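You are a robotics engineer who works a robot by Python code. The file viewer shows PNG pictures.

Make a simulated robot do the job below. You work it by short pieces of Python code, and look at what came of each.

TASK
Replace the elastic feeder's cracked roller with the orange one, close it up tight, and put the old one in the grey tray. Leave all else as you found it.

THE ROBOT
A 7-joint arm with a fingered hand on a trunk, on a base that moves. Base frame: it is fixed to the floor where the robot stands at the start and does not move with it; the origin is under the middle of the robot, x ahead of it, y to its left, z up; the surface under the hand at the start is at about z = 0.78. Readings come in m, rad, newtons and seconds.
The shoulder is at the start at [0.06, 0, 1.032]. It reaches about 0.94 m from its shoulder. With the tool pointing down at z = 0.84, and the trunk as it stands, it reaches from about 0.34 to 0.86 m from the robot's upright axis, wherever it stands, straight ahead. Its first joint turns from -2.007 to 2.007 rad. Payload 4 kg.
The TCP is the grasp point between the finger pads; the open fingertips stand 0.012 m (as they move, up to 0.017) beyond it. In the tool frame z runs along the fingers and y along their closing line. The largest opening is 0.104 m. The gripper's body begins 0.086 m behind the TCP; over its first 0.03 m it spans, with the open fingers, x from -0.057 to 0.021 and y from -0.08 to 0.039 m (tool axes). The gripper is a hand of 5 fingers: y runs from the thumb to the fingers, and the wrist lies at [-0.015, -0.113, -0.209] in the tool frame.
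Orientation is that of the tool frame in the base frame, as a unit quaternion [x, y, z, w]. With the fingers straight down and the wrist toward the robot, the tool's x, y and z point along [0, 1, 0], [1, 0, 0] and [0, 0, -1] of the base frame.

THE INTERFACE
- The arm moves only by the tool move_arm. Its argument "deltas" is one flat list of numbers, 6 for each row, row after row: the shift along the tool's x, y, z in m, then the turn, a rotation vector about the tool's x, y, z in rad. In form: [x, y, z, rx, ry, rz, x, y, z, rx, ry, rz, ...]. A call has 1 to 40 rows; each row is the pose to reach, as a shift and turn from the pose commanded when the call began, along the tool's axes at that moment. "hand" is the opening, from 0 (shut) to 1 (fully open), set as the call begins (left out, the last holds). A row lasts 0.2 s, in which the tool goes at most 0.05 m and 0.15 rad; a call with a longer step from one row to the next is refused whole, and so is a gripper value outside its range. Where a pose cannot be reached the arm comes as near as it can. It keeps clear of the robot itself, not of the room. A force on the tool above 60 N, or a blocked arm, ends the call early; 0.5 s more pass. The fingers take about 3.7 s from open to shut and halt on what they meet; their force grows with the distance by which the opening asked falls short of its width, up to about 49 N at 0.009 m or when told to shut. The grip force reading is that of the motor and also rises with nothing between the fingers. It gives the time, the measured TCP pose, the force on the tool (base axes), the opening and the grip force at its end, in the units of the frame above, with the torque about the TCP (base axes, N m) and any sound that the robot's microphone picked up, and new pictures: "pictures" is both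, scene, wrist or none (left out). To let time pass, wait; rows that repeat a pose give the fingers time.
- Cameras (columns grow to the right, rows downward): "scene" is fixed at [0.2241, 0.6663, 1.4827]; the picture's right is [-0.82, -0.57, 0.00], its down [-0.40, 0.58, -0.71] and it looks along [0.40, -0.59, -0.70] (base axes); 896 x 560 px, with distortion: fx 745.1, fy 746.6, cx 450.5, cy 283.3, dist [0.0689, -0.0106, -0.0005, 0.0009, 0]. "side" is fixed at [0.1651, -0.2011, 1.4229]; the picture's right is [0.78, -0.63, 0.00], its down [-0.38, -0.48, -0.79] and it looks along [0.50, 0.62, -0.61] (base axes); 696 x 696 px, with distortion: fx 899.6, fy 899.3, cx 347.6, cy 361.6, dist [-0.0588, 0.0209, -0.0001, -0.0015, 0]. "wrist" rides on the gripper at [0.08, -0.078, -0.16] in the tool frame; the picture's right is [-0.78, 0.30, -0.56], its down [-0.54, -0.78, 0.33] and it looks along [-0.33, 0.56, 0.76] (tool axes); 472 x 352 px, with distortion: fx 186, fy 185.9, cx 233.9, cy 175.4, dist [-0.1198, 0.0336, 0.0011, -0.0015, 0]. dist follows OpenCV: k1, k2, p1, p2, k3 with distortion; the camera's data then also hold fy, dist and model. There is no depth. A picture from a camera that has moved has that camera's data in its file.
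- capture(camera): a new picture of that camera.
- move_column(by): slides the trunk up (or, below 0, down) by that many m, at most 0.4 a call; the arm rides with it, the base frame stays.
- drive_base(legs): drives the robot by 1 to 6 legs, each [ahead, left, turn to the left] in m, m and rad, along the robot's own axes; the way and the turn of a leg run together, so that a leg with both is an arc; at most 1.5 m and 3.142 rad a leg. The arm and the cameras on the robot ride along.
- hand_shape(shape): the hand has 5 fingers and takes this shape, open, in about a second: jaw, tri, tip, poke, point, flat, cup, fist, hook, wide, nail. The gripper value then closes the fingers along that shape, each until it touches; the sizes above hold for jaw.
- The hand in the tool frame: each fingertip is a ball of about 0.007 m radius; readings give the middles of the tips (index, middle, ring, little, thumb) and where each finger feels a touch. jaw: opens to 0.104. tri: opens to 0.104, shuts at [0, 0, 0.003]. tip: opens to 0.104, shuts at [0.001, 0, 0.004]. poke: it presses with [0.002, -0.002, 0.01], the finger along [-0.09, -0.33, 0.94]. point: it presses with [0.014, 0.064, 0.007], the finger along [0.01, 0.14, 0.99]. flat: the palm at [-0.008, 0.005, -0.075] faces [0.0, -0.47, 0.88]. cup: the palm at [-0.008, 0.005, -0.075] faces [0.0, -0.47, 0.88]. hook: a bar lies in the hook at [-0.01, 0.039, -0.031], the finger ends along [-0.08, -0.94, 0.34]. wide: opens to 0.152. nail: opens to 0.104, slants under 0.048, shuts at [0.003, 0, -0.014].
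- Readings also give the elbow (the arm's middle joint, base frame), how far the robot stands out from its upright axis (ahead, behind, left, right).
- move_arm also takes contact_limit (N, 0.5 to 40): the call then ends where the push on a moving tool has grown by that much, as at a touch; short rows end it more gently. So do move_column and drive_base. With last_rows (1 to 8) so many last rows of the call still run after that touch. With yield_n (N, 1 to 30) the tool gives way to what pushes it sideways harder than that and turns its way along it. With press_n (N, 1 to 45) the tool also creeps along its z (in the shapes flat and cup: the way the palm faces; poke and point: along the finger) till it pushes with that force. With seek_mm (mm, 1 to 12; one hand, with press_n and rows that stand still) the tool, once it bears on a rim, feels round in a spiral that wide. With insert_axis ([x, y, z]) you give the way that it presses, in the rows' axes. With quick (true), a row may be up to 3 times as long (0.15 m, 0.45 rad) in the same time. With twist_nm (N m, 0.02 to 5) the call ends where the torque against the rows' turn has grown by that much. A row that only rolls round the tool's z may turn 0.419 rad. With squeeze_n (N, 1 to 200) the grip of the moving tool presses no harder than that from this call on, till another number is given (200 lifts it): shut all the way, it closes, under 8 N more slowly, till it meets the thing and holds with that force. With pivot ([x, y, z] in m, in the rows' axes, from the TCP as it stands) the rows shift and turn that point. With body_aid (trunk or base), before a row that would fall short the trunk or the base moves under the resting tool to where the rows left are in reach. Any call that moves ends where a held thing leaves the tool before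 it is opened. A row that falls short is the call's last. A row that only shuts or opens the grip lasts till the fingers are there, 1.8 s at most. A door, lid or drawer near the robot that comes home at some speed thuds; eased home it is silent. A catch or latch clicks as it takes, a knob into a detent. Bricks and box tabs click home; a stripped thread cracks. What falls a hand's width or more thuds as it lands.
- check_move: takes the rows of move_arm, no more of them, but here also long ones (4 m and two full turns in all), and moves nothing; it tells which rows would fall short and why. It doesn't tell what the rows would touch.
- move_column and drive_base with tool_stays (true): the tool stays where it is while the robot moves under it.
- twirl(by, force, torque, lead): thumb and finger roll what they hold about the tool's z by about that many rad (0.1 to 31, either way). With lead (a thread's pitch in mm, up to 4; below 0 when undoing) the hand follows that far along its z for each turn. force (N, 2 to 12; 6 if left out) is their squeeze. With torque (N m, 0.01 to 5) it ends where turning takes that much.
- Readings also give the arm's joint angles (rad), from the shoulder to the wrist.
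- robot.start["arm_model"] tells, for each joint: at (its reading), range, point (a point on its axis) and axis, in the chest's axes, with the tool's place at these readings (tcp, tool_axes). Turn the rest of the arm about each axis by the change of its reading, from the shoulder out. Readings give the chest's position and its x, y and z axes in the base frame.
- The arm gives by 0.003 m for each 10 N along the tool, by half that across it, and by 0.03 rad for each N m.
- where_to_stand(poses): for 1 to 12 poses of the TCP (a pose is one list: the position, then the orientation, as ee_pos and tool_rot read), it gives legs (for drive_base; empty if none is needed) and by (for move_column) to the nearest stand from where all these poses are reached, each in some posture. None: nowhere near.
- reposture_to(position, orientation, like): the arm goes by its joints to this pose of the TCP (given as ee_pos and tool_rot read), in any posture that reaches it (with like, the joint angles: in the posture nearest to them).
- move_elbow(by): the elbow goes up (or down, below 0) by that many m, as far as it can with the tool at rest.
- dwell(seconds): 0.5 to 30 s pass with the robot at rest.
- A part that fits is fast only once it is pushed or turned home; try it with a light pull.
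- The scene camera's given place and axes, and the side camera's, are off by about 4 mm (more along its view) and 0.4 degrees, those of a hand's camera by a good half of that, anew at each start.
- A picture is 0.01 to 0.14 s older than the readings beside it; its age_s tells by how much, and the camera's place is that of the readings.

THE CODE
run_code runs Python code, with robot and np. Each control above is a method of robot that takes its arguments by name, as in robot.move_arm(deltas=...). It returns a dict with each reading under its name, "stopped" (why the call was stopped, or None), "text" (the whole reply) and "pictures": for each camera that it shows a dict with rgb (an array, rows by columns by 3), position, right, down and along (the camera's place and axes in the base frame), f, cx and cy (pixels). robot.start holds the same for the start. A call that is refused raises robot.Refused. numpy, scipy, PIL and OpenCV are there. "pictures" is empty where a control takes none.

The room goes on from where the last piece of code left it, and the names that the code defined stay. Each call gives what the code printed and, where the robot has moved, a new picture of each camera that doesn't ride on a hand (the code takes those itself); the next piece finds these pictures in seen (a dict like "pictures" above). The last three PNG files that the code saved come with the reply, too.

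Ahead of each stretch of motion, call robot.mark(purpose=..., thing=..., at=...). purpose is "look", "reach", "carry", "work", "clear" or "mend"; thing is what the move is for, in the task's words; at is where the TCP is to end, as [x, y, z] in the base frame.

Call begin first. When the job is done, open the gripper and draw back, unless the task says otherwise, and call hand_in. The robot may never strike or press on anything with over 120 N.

Request:
begin()

```text
The code runs in /workdir/runs/start0.
t: 0.0
ee_pos: [0.4693, 0.2945, 0.9942]
tool_rot: [0.707, 0.707, -0.001, -0.001]
force: [-0.2, 0.3, 0.8]
ft_torque: [0.0, 0.0, 0.02]
finger_gap: 0.1038
grip_force: 0.1
shape: jaw
fingertips: [[0.0061, 0.0587, 0.0029], [-0.01, 0.0587, 0.0038], [-0.0273, 0.0589, 0.0002], [-0.0414, 0.0569, -0.0184], [-0.0003, -0.0592, 0.0022]]
joint angles: [-0.665, 0.281, 0.106, 1.78, -0.731, 0.719, 1.234]
elbow: [0.137, 0.0615, 1.3711]
trunk travel left (down, up): [-0.612, 0.378]
robot x, y, heading: [-0.0, 0.0007, 0.001]
stands out: [0.545, 0.276, 0.336, 0.276]
chest position: [-0.0004, 0.0017, 1.0314]
chest axes: [[1.0, 0.0, -0.0009], [0.0, 1.0, -0.0014], [0.0009, 0.0014, 1.0]]
at 0 s; pictures: scene, side
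```

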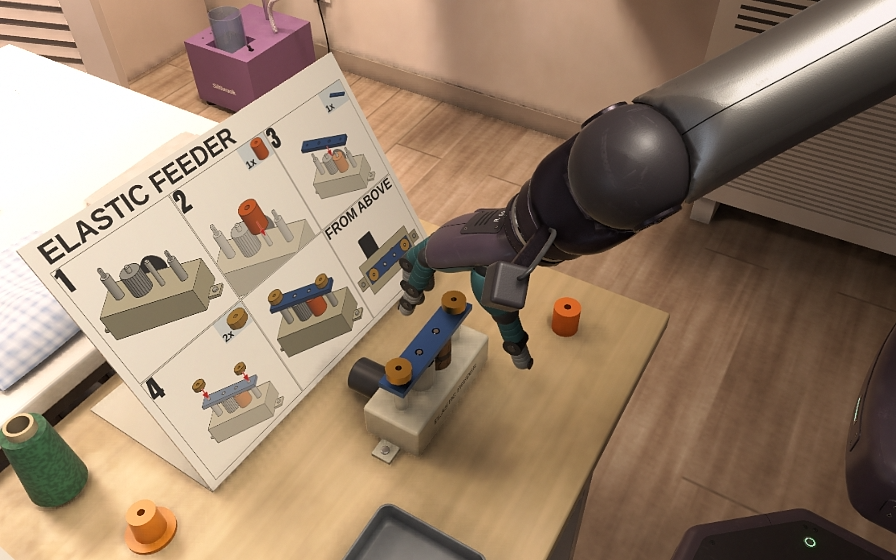

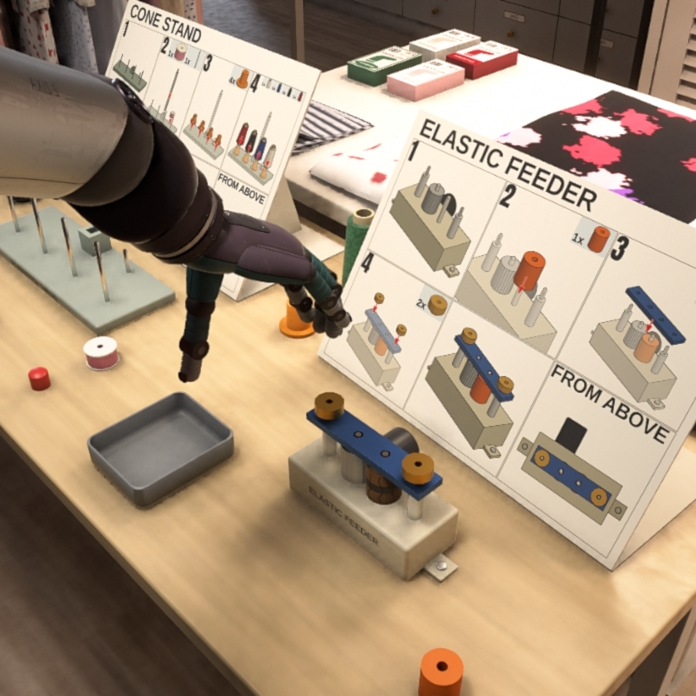

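```python
import cv2, json
from PIL import Image
print(robot.start.keys())
print({k:v for k,v in robot.start.items() if k not in('pictures','text')})
P0=robot.start['pictures']
for k,v in P0.items():
    print(k,{a:b for a,b in v.items() if a!='rgb'})
def crop(p,box,s,name):
    x0,y0,x1,y1=box
    im=Image.fromarray(p['rgb']).crop(box).resize(((x1-x0)*s,(y1-y0)*s),Image.BICUBIC)
    im.save(name)
crop(P0['side'],(270,370,490,600),5,'a.png')
crop(P0['scene'],(330,270,600,480),4,'b.png')
w=robot.capture(camera='wrist')
print(w.keys())
pw=w['pictures']['wrist']
crop(pw,(0,0,472,352),2,'c.png')
```

```text
dict_keys(['stopped', 'text', 't', 'ee_pos', 'tool_rot', 'force', 'ft_torque', 'finger_gap', 'grip_force', 'shape', 'fingertips', 'joint angles', 'elbow', 'trunk travel left (down, up)', 'robot x, y, heading', 'stands out', 'chest position', 'chest axes', 'pictures', 'arm_model'])
{'stopped': None, 't': 0.0, 'ee_pos': [0.4693, 0.2945, 0.9942], 'tool_rot': [0.707, 0.707, -0.001, -0.001], 'force': [-0.2, 0.3, 0.8], 'ft_torque': [0.0, 0.0, 0.02], 'finger_gap': 0.1038, 'grip_force': 0.1, 'shape': 'jaw', 'fingertips': [[0.0061, 0.0587, 0.0029], [-0.01, 0.0587, 0.0038], [-0.0273, 0.0589, 0.0002], [-0.0414, 0.0569, -0.0184], [-0.0003, -0.0592, 0.0022]], 'joint angles': [-0.665, 0.281, 0.106, 1.78, -0.731, 0.719, 1.234], 'elbow': [0.137, 0.0615, 1.3711], 'trunk travel left (down, up)': [-0.612, 0.378], 'robot x, y, heading': [-0.0, 0.0007, 0.001], 'stands out': [0.545, 0.276, 0.336, 0.276], 'chest position': [-0.0004, 0.0017, 1.0314], 'chest axes': [[1.0, 0.0, -0.0009], [0.0, 1.0, -0.0014], [0.0009, 0.0014, 1.0]], 'arm_model': {'at': [-0.66532, 0.28065, 0.10681, 1.78058, -0.73077, 0.7196, 1.23447], 'range': [[-1.95477, 1.95477], [-0.31416, 2.70526], [-2.56563, 2.56563], [0.03491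, 2.6529], [-2.86234, 2.86234], [-2.00713, 2.00713], [-3.00197, 3.00197]], 'point': [[0.0591, -0.0013, -0.0998], [0.059, -0.0015, 0.0002], [0.0818, 0.0163, 0.1011], [0.135, 0.0579, 0.3366], [0.2051, 0.1278, 0.2842], [0.354, 0.2763, 0.1728], [0.3961, 0.2765, 0.1169]], 'axis': [[0.0009, 0.0014, -1.0], [-0.6173, 0.7867, 0.0005], [0.217, 0.1697, 0.9613], [-0.6945, 0.7189, 0.0299], [0.6257, 0.624, -0.4681], [-0.7542, 0.3309, -0.5671], [0.6017, 0.0026, -0.7987]], 'slides': [False, False, False, False, False, False, False], 'tcp': [0.4674, 0.292, -0.0364], 'tool_axes': [[-0.0009, 1.0, 0.0027], [1.0, 0.0009, -0.0001], [-0.0001, 0.0027, -1.0]]}}
scene {'position': array([0.2241, 0.6663, 1.4827]), 'right': array([-0.8224, -0.5689,  0.    ]), 'down': array([-0.3996,  0.5777, -0.7117]), 'along': array([ 0.4049, -0.5853, -0.7024]), 'f': 745.1, 'cx': 450.5, 'cy': 283.3, 'fy': 746.6, 'dist': array([ 0.0689, -0.0106, -0.0005,  0.0009,  0.    ]), 'model': 'radial', 'age_s': 0.091}
wrist {'position': array([0.3917, 0.376 , 1.1529]), 'right': array([ 0.2981, -0.7755,  0.5566]), 'down': array([-0.7765, -0.5361, -0.3311]), 'along': array([ 0.5551, -0.3335, -0.762 ]), 'f': 186.0, 'cx': 233.9, 'cy': 175.4, 'fy': 185.9, 'dist': array([-0.1198,  0.0336,  0.0011, -0.0015,  0.    ]), 'model': 'radial', 'age_s': 0.116}
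side {'position': array([ 0.1651, -0.2011,  1.4229]), 'right': array([ 0.7794, -0.6265,  0.    ]), 'down': array([-0.3823, -0.4755, -0.7923]), 'along': array([ 0.4964,  0.6175, -0.6102]), 'f': 899.6, 'cx': 347.6, 'cy': 361.6, 'fy': 899.3, 'dist': array([-0.0588,  0.0209, -0.0001, -0.0015,  0.    ]), 'model': 'radial', 'age_s': 0.09}
dict_keys(['stopped', 'text', 'taken', 'pictures'])
at 0 s; pictures: a.png, b.png, c.png
```

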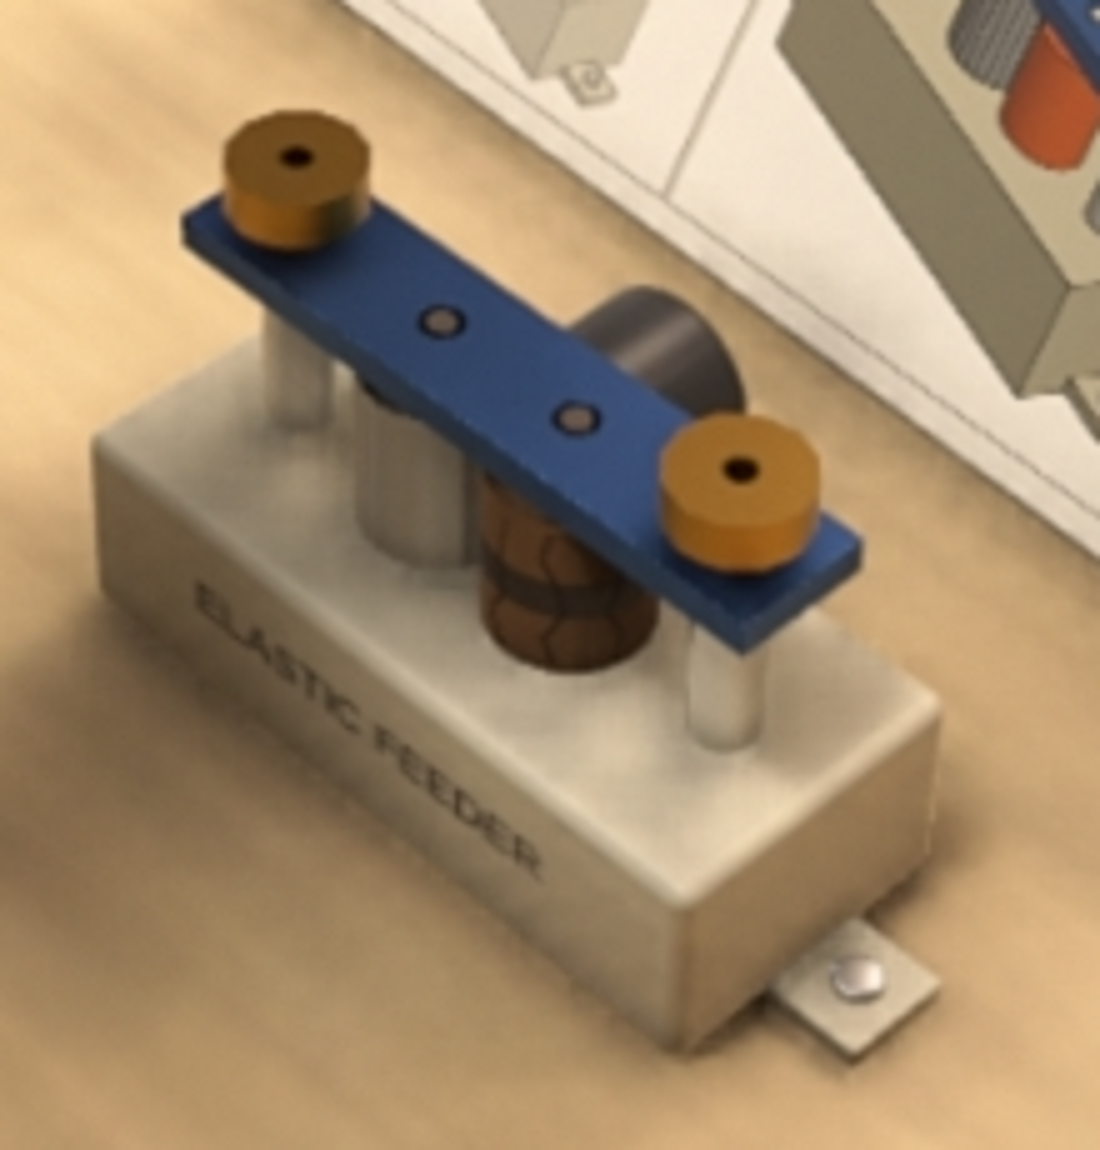

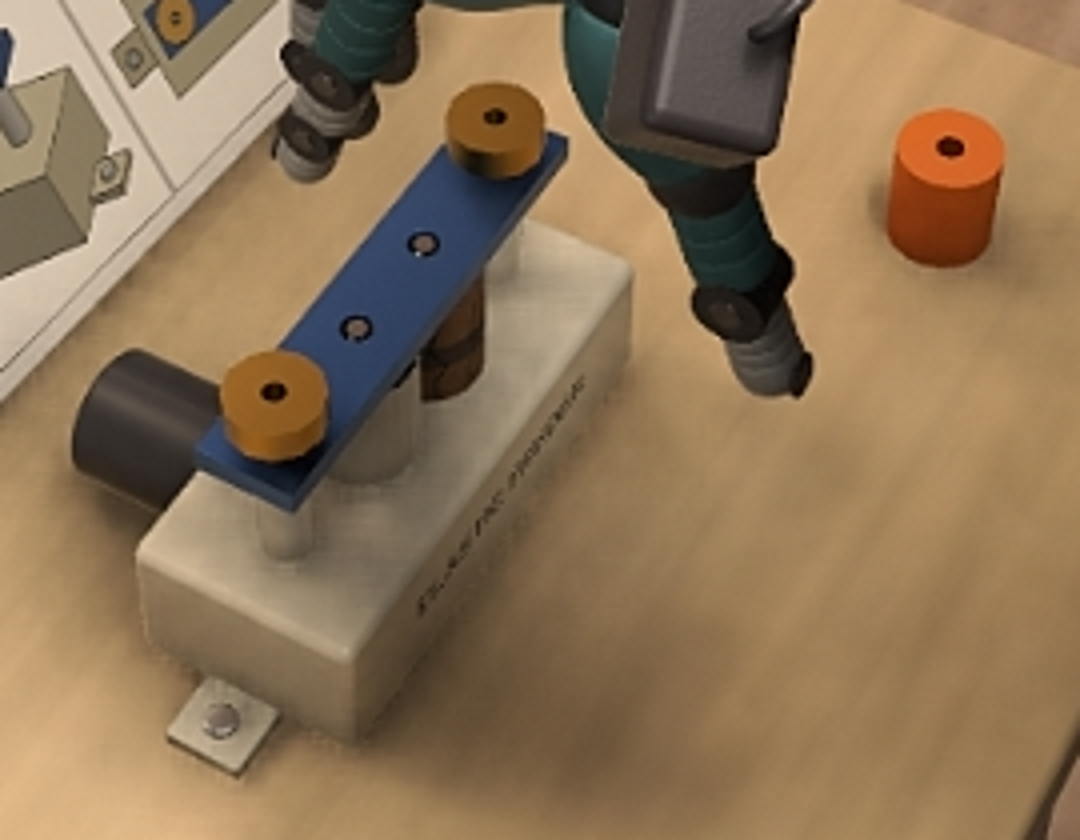

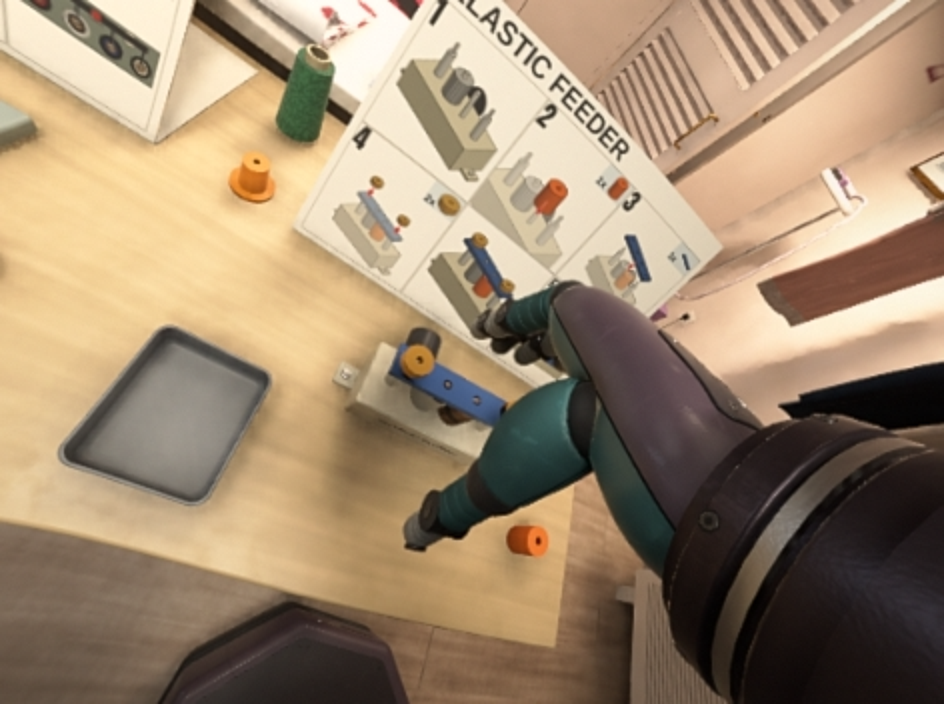

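```python
from scipy.spatial.transform import Rotation as Rot
from scipy.optimize import least_squares
np.set_printoptions(precision=4,suppress=True,linewidth=150)
def Kd(p): return np.array([[p['f'],0,p['cx']],[0,p['fy'],p['cy']],[0,0,1.]]),np.array(p['dist'],float)
def Rc(p):
    R=np.array([p['right'],p['down'],p['along']],float)
    u,s,vt=np.linalg.svd(R); return u@vt
def ray(p,uv):
    K,d=Kd(p)
    n=cv2.undistortPointsIter(np.array([[uv]],float),K,d,None,None,(3,100,1e-10))[0,0]
    v=Rc(p).T@np.array([n[0],n[1],1]); return np.array(p['position'],float),v/np.linalg.norm(v)
def proj(p,X):
    K,d=Kd(p); X=np.atleast_2d(X).astype(float)
    c=(X-p['position'])@Rc(p).T
    return cv2.projectPoints(c,np.zeros(3),np.zeros(3),K,d)[0][:,0]
def tri(*obs):
    A=np.zeros((3,3));b=np.zeros(3);rs=[]
    for p,uv in obs:
        o,v=ray(p,uv);M=np.eye(3)-np.outer(v,v);A+=M;b+=M@o;rs.append((o,M))
    X=np.linalg.solve(A,b)
    return X,np.array([np.linalg.norm(M@(X-o)) for o,M in rs])
def onz(p,uv,z):
    o,v=ray(p,uv);return o+v*(z-o[2])/v[2]
def un(box,s,uv): return ((uv[0]+.5)/s-.5+box[0],(uv[1]+.5)/s-.5+box[1])
S=P0['side'];C=P0['scene']
sa=lambda u,v:un((270,370),5,(u,v)); sb=lambda u,v:un((330,270),4,(u,v))
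pts={'nutL':(sa(296,157),sb(273,391)),'nutR':(sa(740,469),sb(495,117)),'pinL':(sa(442,322),sb(356,328)),'pinR':(sa(577,418),sb(423,243)),
'brL_near':(sa(183,216),sb(294,494)),'brR_near':(sa(744,620),sb(568,137)),'baseL_near_top':(sa(94,440),sb(352,656)),'baseR_near_top':(sa(682,900),sb(632,267)),'baseL_near_bot':(sa(101,592),sb(356,740)),'orange':((441.5,665),sb(950,147))}
for k,(a,b) in pts.items(): print(k,*tri((S,a),(C,b)))
crop(S,(320,110,696,570),3,'a.png')
crop(C,(20,50,440,490),3,'b.png')
crop(S,(400,636,490,696),10,'c.png')
```

```text
nutL [0.5441 0.3014 0.8902] [0.0031 0.0031]
nutR [0.5523 0.1896 0.8905] [0.003 0.003]
pinL [0.547  0.2627 0.8751] [0.0031 0.0031]
pinR [0.5496 0.2282 0.8754] [0.003 0.003]
brL_near [0.5279 0.3154 0.8751] [0.0034 0.0034]
brR_near [0.5388 0.1729 0.8762] [0.0031 0.0031]
baseL_near_top [0.5082 0.3201 0.8261] [0.0036 0.0036]
baseR_near_top [0.5205 0.1652 0.8257] [0.0033 0.0033]
baseL_near_bot [0.5082 0.3199 0.7857] [0.003 0.003]
orange [0.4686 0.0654 0.8211] [0.0031 0.0031]
at 0 s; pictures: a.png, b.png, c.png
```

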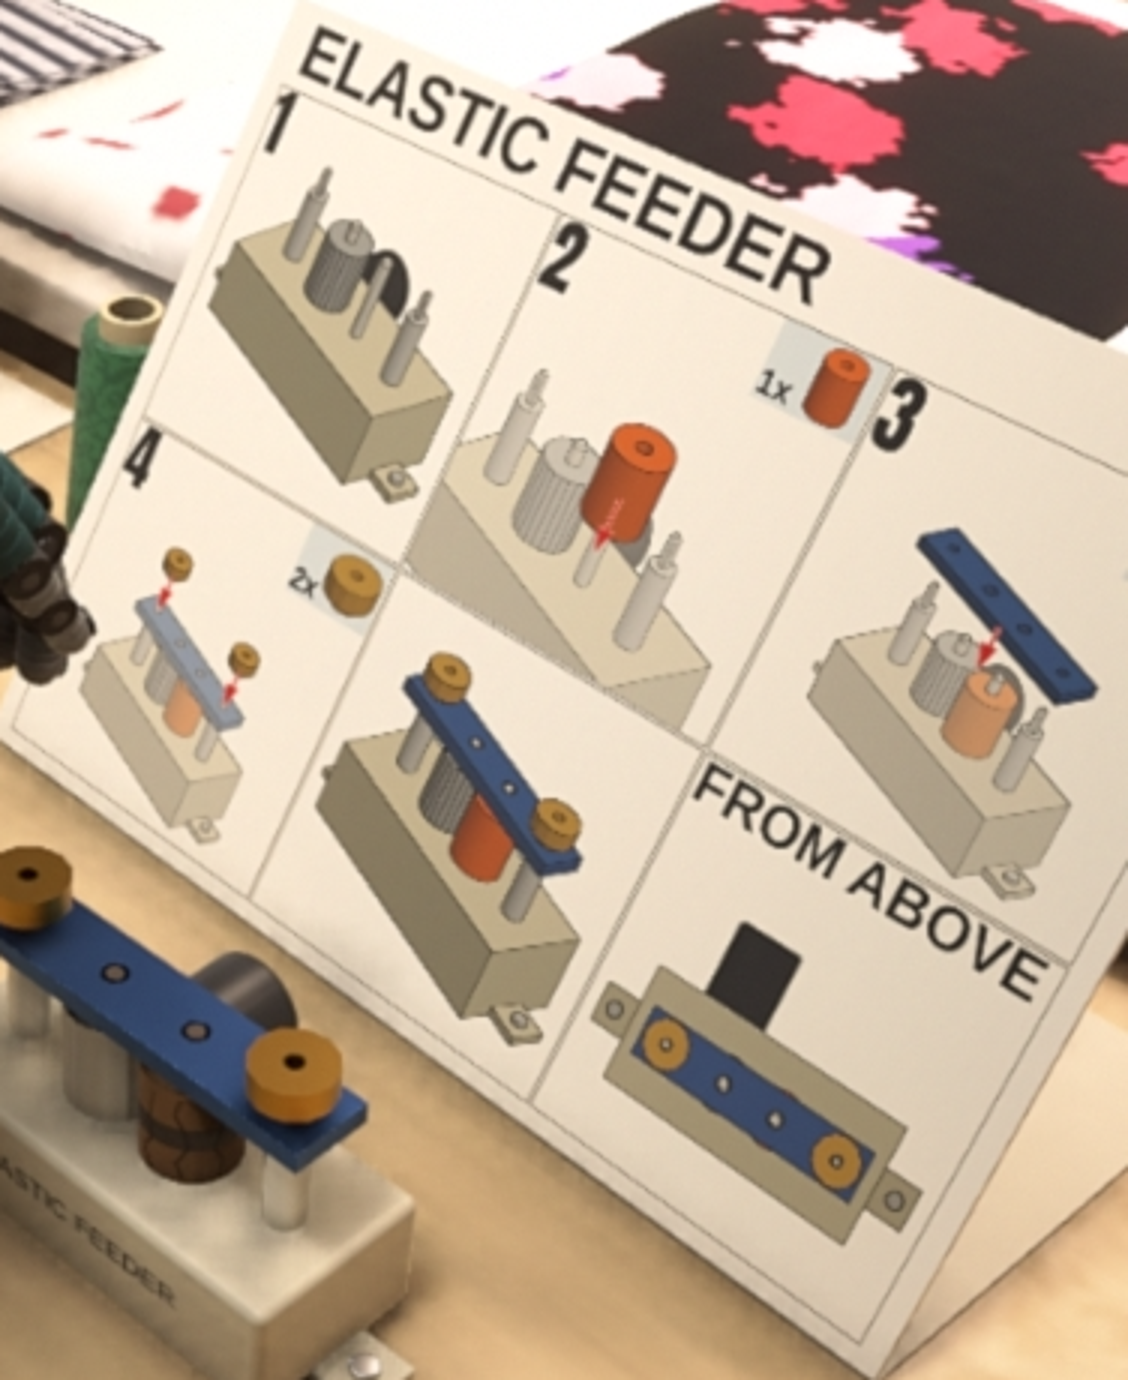

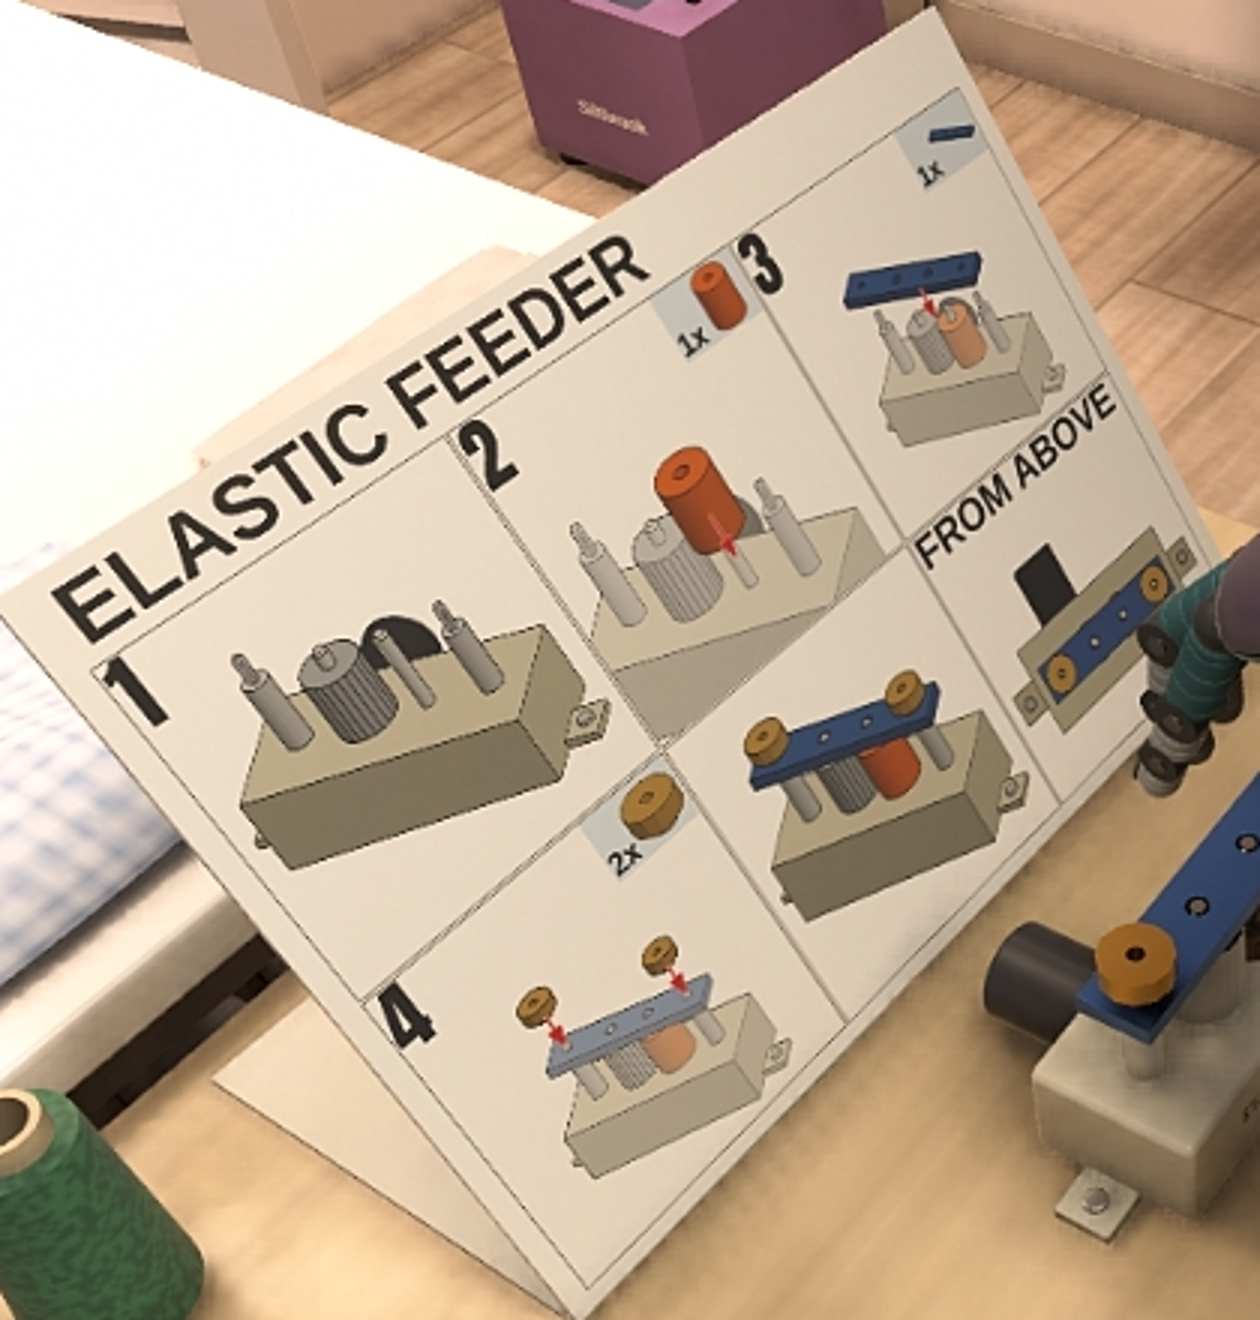

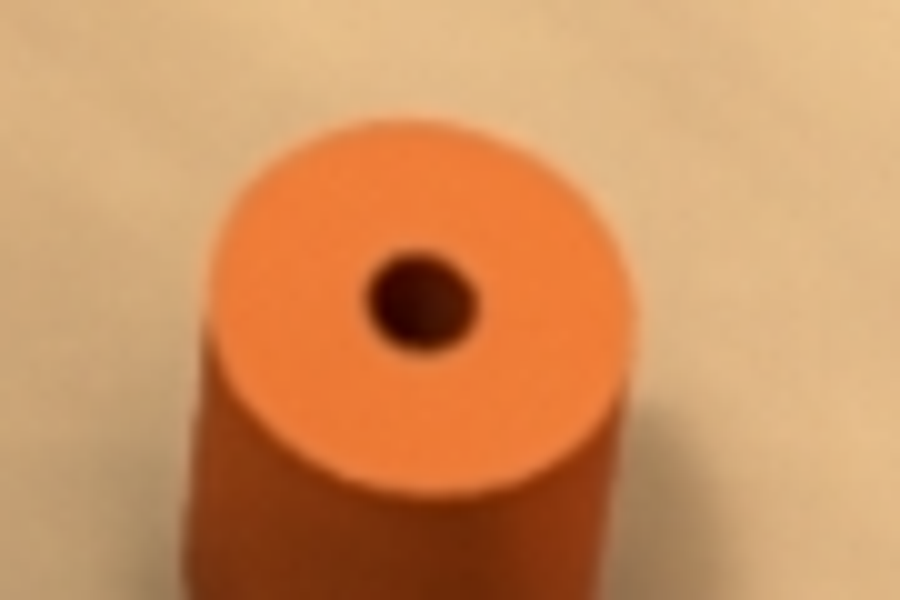

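```python
def avg(cam,n=6):
    ps=[robot.capture(camera=cam)['pictures'][cam] for _ in range(n)]
    p=dict(ps[0]); p['rgb']=np.mean([q['rgb'] for q in ps],0).round().astype(np.uint8); return p
S=avg('side');C=avg('scene');W0=avg('wrist')
print(np.abs(S['rgb'].astype(int)-P0['side']['rgb']).mean())
st=robot.start
def pose(r): return np.array(r['ee_pos'],float),Rot.from_quat(r['tool_rot']).as_matrix()
def tips(r):
    p,R=pose(r); return p+np.array(r['fingertips'])@R.T
def cropm(p,box,s,name=None,marks=(),circ=()):
    x0,y0,x1,y1=box
    im=np.array(Image.fromarray(p['rgb']).crop(box).resize(((x1-x0)*s,(y1-y0)*s),Image.BICUBIC))
    f=lambda uv:(int(round((uv[0]-x0+.5)*s-.5)),int(round((uv[1]-y0+.5)*s-.5)))
    for X in marks:
        cv2.drawMarker(im,f(proj(p,X)[0]),(0,255,0),cv2.MARKER_CROSS,10,1)
    for X,r in circ:
        o=np.array(p['position']);v=(X-o)/np.linalg.norm(X-o);a=np.cross(v,[0,0,1.]);a/=np.linalg.norm(a);b=np.cross(v,a)
        t=np.linspace(0,2*np.pi,40)[:,None]
        cv2.polylines(im,[np.array([f(q) for q in proj(p,X+r*(np.cos(t)*a+np.sin(t)*b))])],True,(0,255,0),1)
    if name: Image.fromarray(im).save(name)
    return im
T=tips(st)
cropm(S,(160,270,370,400),6,'a.png',circ=[(t,.007) for t in T])
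cropm(C,(380,260,560,385),7,'b.png',circ=[(t,.007) for t in T])
cropm(W0,(150,135,290,290),8,'c.png',circ=[(t,.007) for t in T],marks=[tri((S,a),(C,b))[0] for a,b in pts.values()])
print(T)
```

```text
0.610030084335227
[[0.528  0.3006 0.9911]
 [0.528  0.2845 0.9902]
 [0.5282 0.2672 0.9938]
 [0.5263 0.2531 1.0124]
 [0.4101 0.2942 0.9922]]
at 0 s; pictures: a.png, b.png, c.png
```

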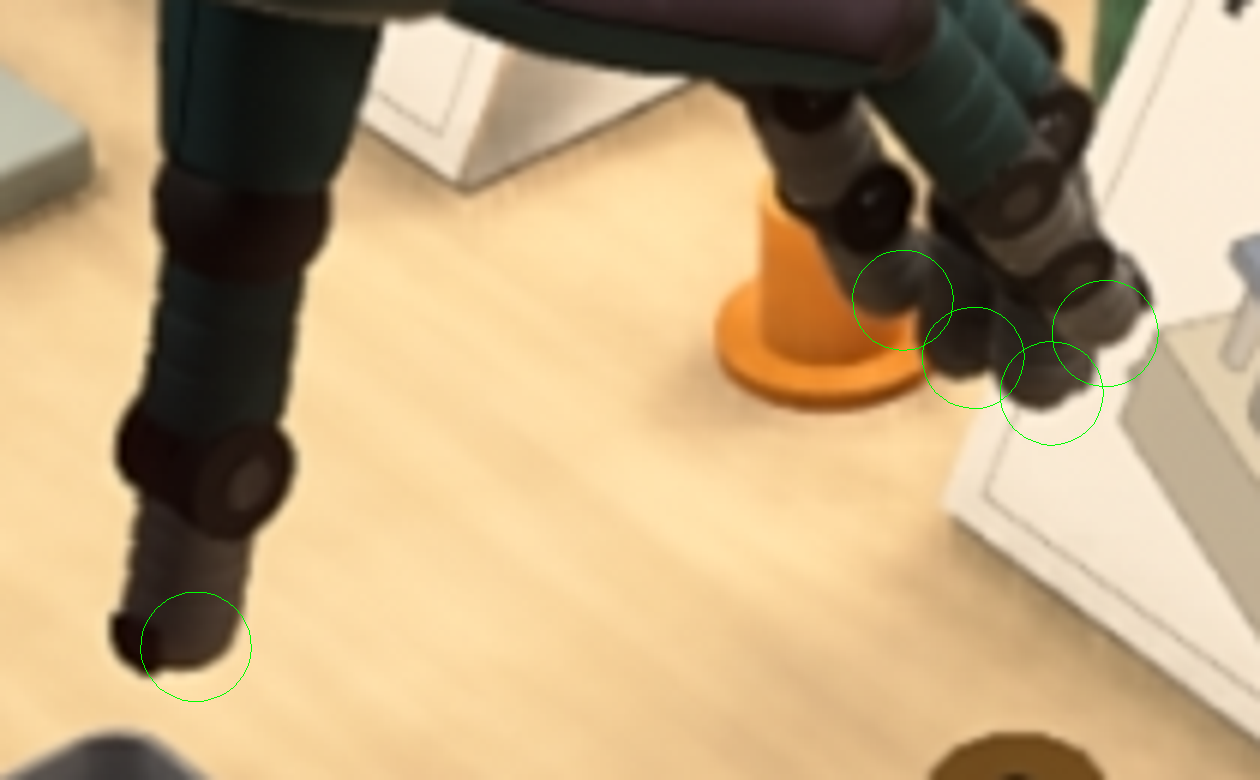

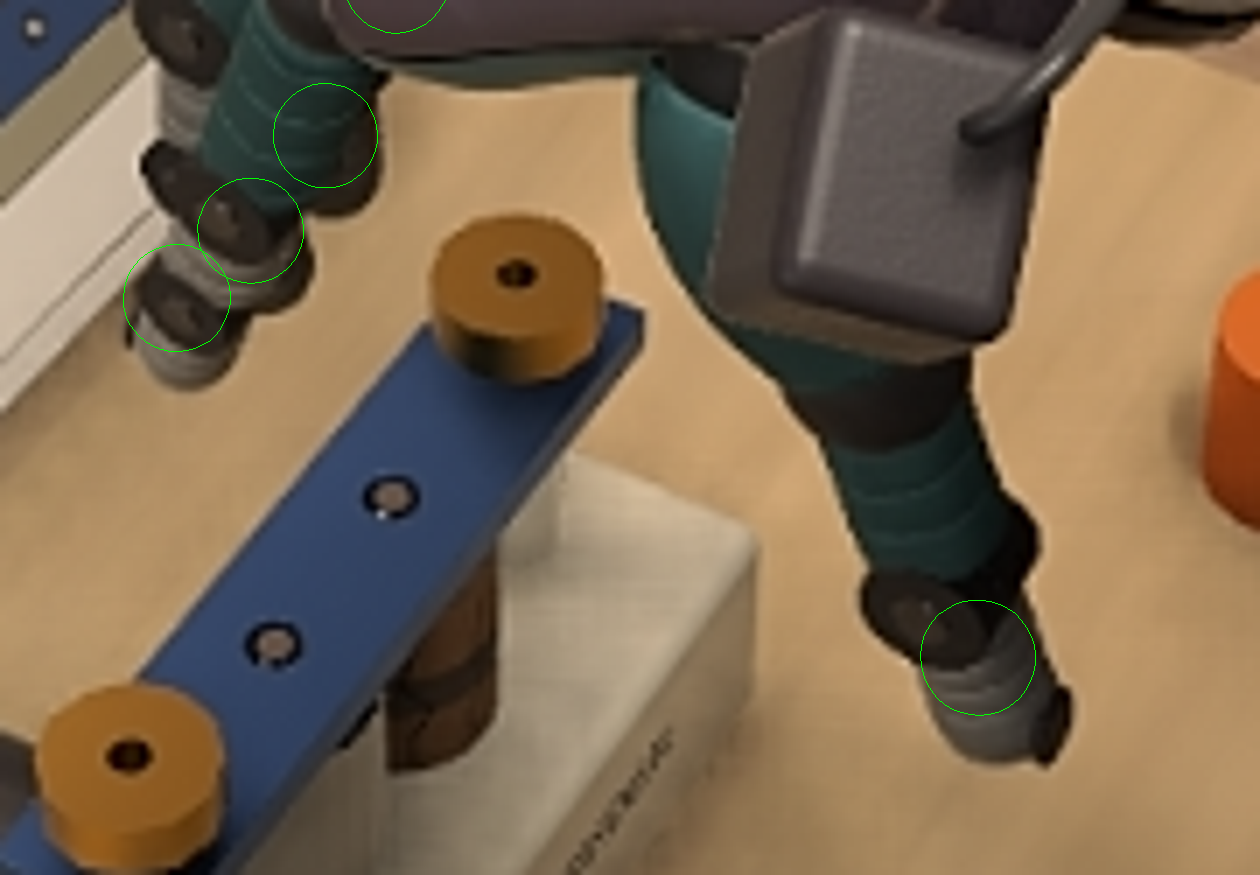

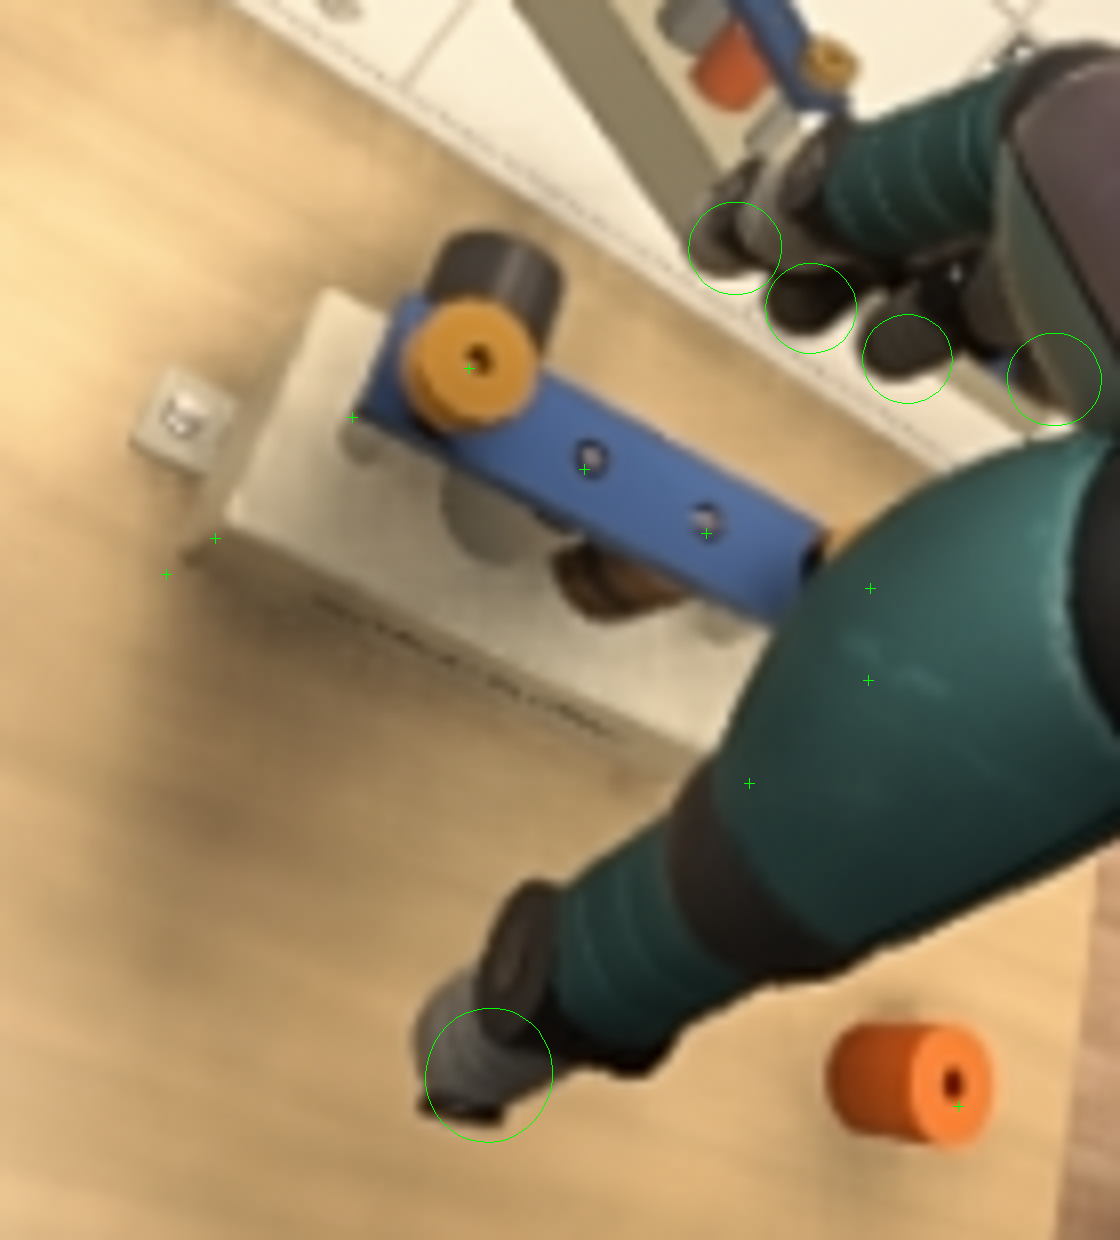

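```python
cropm(S,(20,300,340,520),4,'a.png')
cropm(C,(0,400,500,560),3,'b.png')
cropm(W0,(20,10,200,260),6,'c.png')
```

```text
at 0 s; pictures: a.png, b.png, c.png
```

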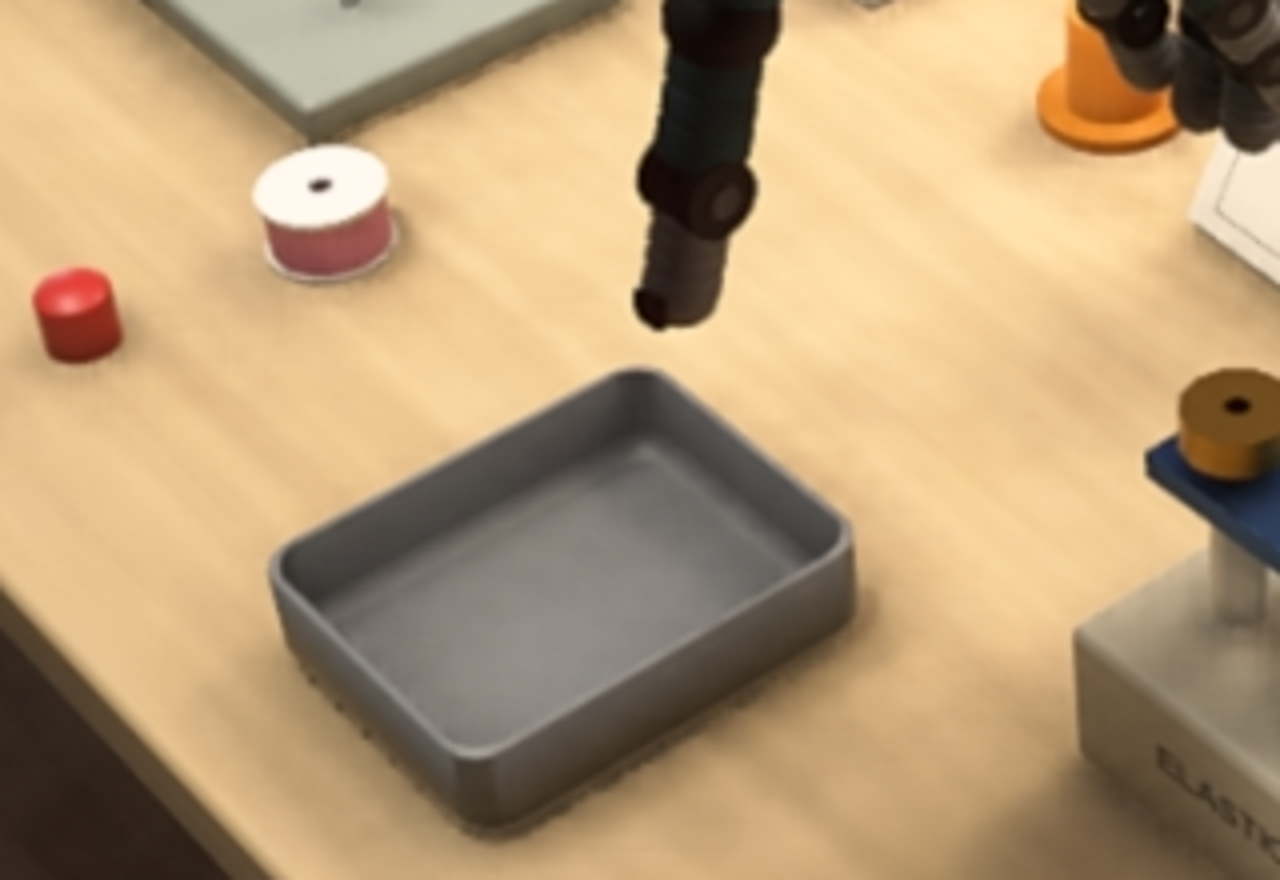

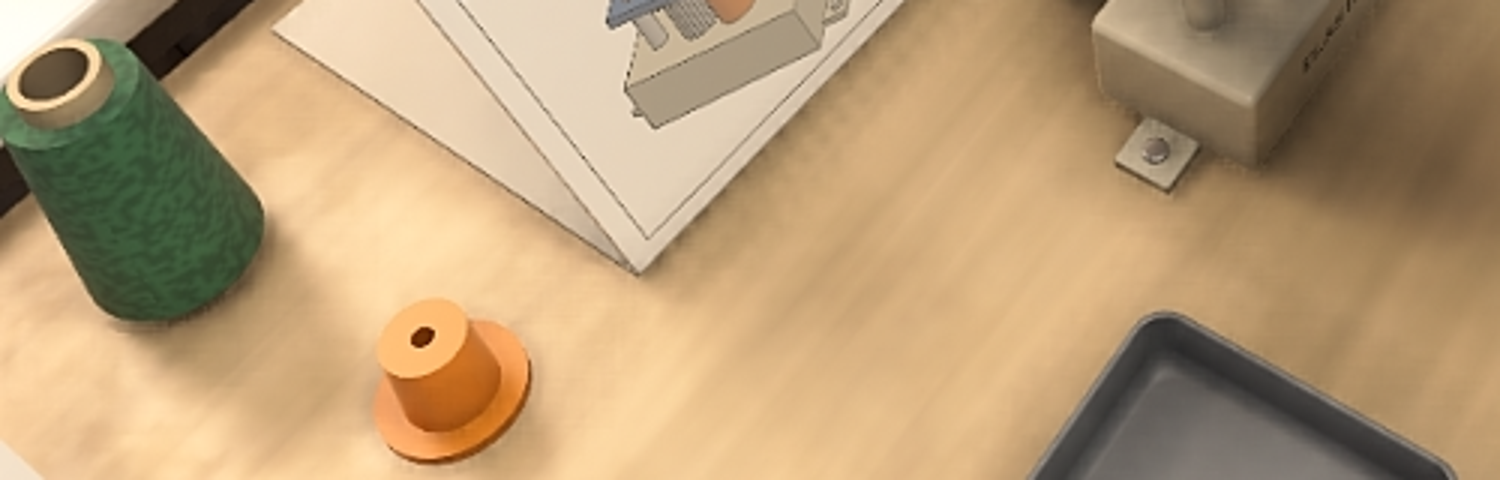

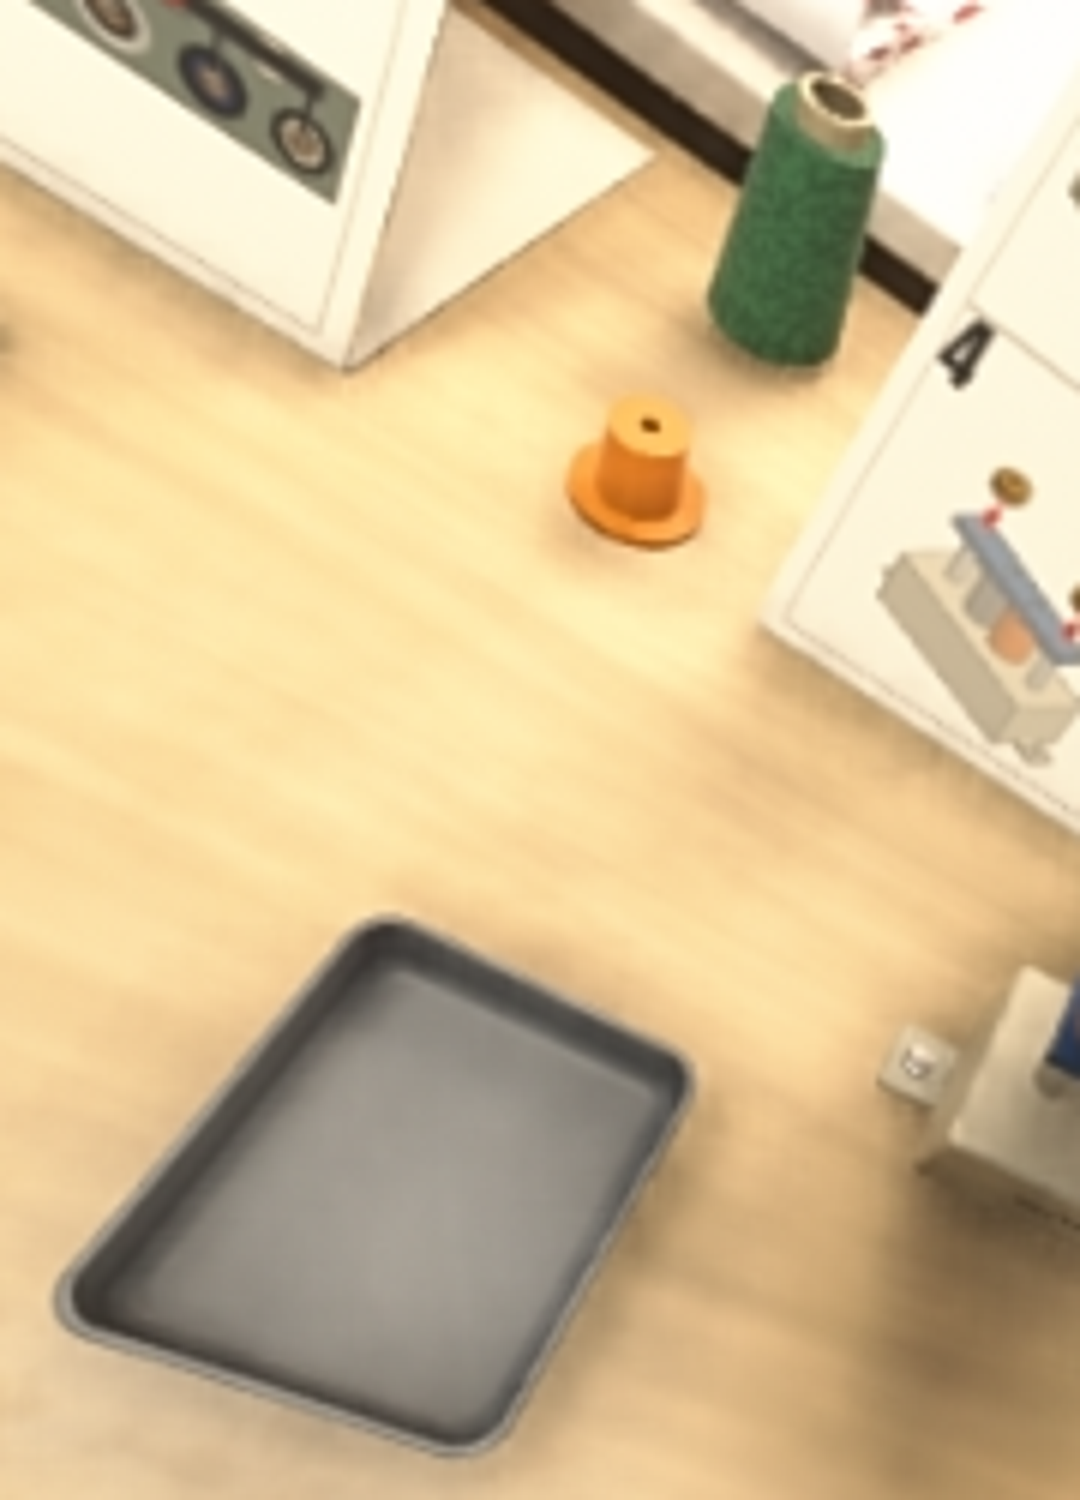

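```python
CORR={'side':np.zeros(6),'scene':np.zeros(6),'wrist':np.zeros(6)}
def fix(p,cam,c=None):
    c=CORR[cam] if c is None else c
    R=Rc(p); q=dict(p)
    q['position']=np.array(p['position'])+R.T@c[:3]
    R2=Rot.from_rotvec(c[3:]).as_matrix()@R
    q['right'],q['down'],q['along']=R2
    return q
OBS=[] # (cam,pic,name or xyz,uv,sigma)
def add(cam,p,box,s,d,sig=0.4):
    for k,uv in d.items(): OBS.append((cam,p,k,un(box,s,uv),sig))
KN={}
for i,n in enumerate(['ix','mi','ri','li','th']): KN[n+'0']=T[i]
add('side',S,(160,270),6,{'th0':(184,615),'ix0':(890,268),'mi0':(960,329),'ri0':(1040,358),'li0':(1095,293)},1.0)
add('scene',C,(380,260),7,{'th0':(990,706),'ix0':(187,337),'mi0':(261,262),'ri0':(331,166)},1.0)
add('wrist',W0,(150,135),8,{'th0':(479,1040),'ix0':(730,231),'mi0':(808,291),'ri0':(904,338)},1.0)
add('side',S,(270,370),5,{'nutL':(296,157),'nutR':(740,469),'pinL':(442,322),'pinR':(577,418)},.3)
add('scene',C,(380,260),7,{'nutL':(129,755),'nutR':(516,273),'pinL':(273,644),'pinR':(391,497)},.3)
add('wrist',W0,(150,135),8,{'nutL':(479,359),'pinL':(591,458),'pinR':(707,521),'orange':(953,1083),'scrL':(182,420)},.3)
add('side',S,(400,636),10,{'orange':(422,302)},.3)
add('scene',C,(330,270),4,{'orange':(950,147),'scrL':(222,719)},.3)
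add('side',S,(320,110),3,{'g00':(287,87),'g01':(561,214),'g02':(897,369),'g10':(146,419),'g11':(401,566),'g12':(707,750),'g20':(13,724),'g21':(247,897),'g22':(529,1100),'cone':(131,309)},.5)
add('scene',C,(20,50),3,{'g00':(91,669),'g01':(446,434),'g02':(731,243),'g10':(363,1000),'g11':(664,747),'g12':(906,543),'g20':(587,1288),'g22':(1060,803)},.5)
add('scene',C,(0,400),3,{'cone':(53,75),'hat':(422,337)},.4)
add('wrist',W0,(20,10),6,{'cone':(838,99),'hat':(650,425),'g10':(970,303),'g20':(786,620)},.4)
def BA(verbose=True):
    names=sorted({o[2] for o in OBS if o[2] not in KN})
    X0=[tri(*[(fix(o[1],o[0]),o[3]) for o in OBS if o[2]==n])[0] for n in names]
    cams=['side','scene','wrist']
    sg=np.r_[[.003,.003,.005],[.005]*3,[.003,.003,.005],[.005]*3,[.002,.002,.003],[.003]*3]
    def res(x):
        c={k:x[6*i:6*i+6] for i,k in enumerate(cams)};X=dict(zip(names,x[18:].reshape(-1,3)));X.update(KN)
        cache={}
        r=[]
        for cam,p,n,uv,s in OBS:
            if id(p) not in cache: cache[id(p)]=fix(p,cam,c[cam])
            r.append((proj(cache[id(p)],X[n])[0]-uv)/s)
        ex=[(X['nutL'][2]-X['nutR'][2])/.0003]
        return np.r_[np.concatenate(r),x[:18]/sg,ex]
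    x0=np.r_[np.concatenate([CORR[k] for k in cams]),np.concatenate(X0)]
    so=least_squares(res,x0,x_scale=.001,loss='soft_l1',f_scale=2)
    for i,k in enumerate(cams): CORR[k]=so.x[6*i:6*i+6]
    cov=np.linalg.inv(so.jac.T@so.jac);sd=np.sqrt(np.diag(cov))[18:].reshape(-1,3)
    X=dict(zip(names,so.x[18:].reshape(-1,3)))
    if verbose:
        print(CORR)
        for n,s in zip(names,sd): print(n,X[n],s)
        r=res(so.x)
        print([(o[0],o[2],(r[2*i:2*i+2]*o[4]).round(1).tolist()) for i,o in enumerate(OBS) if np.abs(r[2*i:2*i+2]*o[4]).max()>.6])
    return X
X=BA()
Sf,Cf,Wf=fix(S,'side'),fix(C,'scene'),fix(W0,'wrist')
for k,(a,b) in pts.items(): print(k,*tri((Sf,a),(Cf,b)))
```

```text
{'side': array([ 0.001 ,  0.001 , -0.001 ,  0.0046, -0.001 ,  0.0005]), 'scene': array([ 0.0002, -0.005 ,  0.0076,  0.0016,  0.0021, -0.0037]), 'wrist': array([ 0.0008,  0.0024, -0.0027,  0.0013, -0.0014,  0.0013])}
cone [0.7971 0.5508 0.89  ] [0.0019 0.0014 0.0015]
g00 [0.7963 0.4638 1.0175] [0.0016 0.0011 0.0011]
g01 [0.7983 0.331  1.0185] [0.0015 0.0009 0.001 ]
g02 [0.8016 0.1961 1.0189] [0.0015 0.0009 0.001 ]
g10 [0.7299 0.4614 0.9048] [0.0014 0.001  0.0013]
g11 [0.7326 0.3284 0.9066] [0.0013 0.0008 0.0011]
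g12 [0.7372 0.1949 0.9053] [0.0013 0.0009 0.0011]
g20 [0.6643 0.4606 0.7923] [0.0013 0.001  0.0017]
g21 [ 0.1893 -0.1772  1.3923] [1204.1387 1271.6985 1510.1142]
g22 [0.6718 0.1934 0.793 ] [0.0012 0.0009 0.0015]
hat [0.6805 0.532  0.8176] [0.0017 0.0012 0.0021]
nutL [0.5461 0.2974 0.8883] [0.0005 0.0005 0.0007]
nutR [0.5546 0.1859 0.8884] [0.0006 0.0006 0.0008]
orange [0.4714 0.0614 0.8174] [0.0008 0.001  0.0012]
pinL [0.5493 0.2588 0.8731] [0.0006 0.0005 0.0008]
pinR [0.5518 0.2246 0.8731] [0.0006 0.0005 0.0008]
scrL [0.5421 0.3337 0.7894] [0.0012 0.0011 0.0027]
[('side', 'li0', [-0.5, 1.3]), ('scene', 'th0', [0.7, -1.7]), ('scene', 'ix0', [-0.6, -1.0]), ('wrist', 'mi0', [-0.8, 0.0]), ('wrist', 'ri0', [-0.9, 0.4])]
nutL [0.5462 0.2974 0.8883] [0.0001 0.0001]
nutR [0.5545 0.186  0.8883] [0. 0.]
pinL [0.5492 0.2588 0.8731] [0. 0.]
pinR [0.5518 0.2244 0.8733] [0.0001 0.0001]
brL_near [0.53   0.3113 0.8731] [0.0001 0.0001]
brR_near [0.5411 0.1693 0.8739] [0.0001 0.0001]
baseL_near_top [0.5106 0.316  0.8238] [0.0001 0.0001]
baseR_near_top [0.523  0.1615 0.8231] [0.0002 0.0002]
baseL_near_bot [0.5107 0.3157 0.7832] [0.0005 0.0005]
orange [0.4712 0.0618 0.818 ] [0.0001 0.0001]
at 0 s; pictures: none, as the robot has not moved
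```

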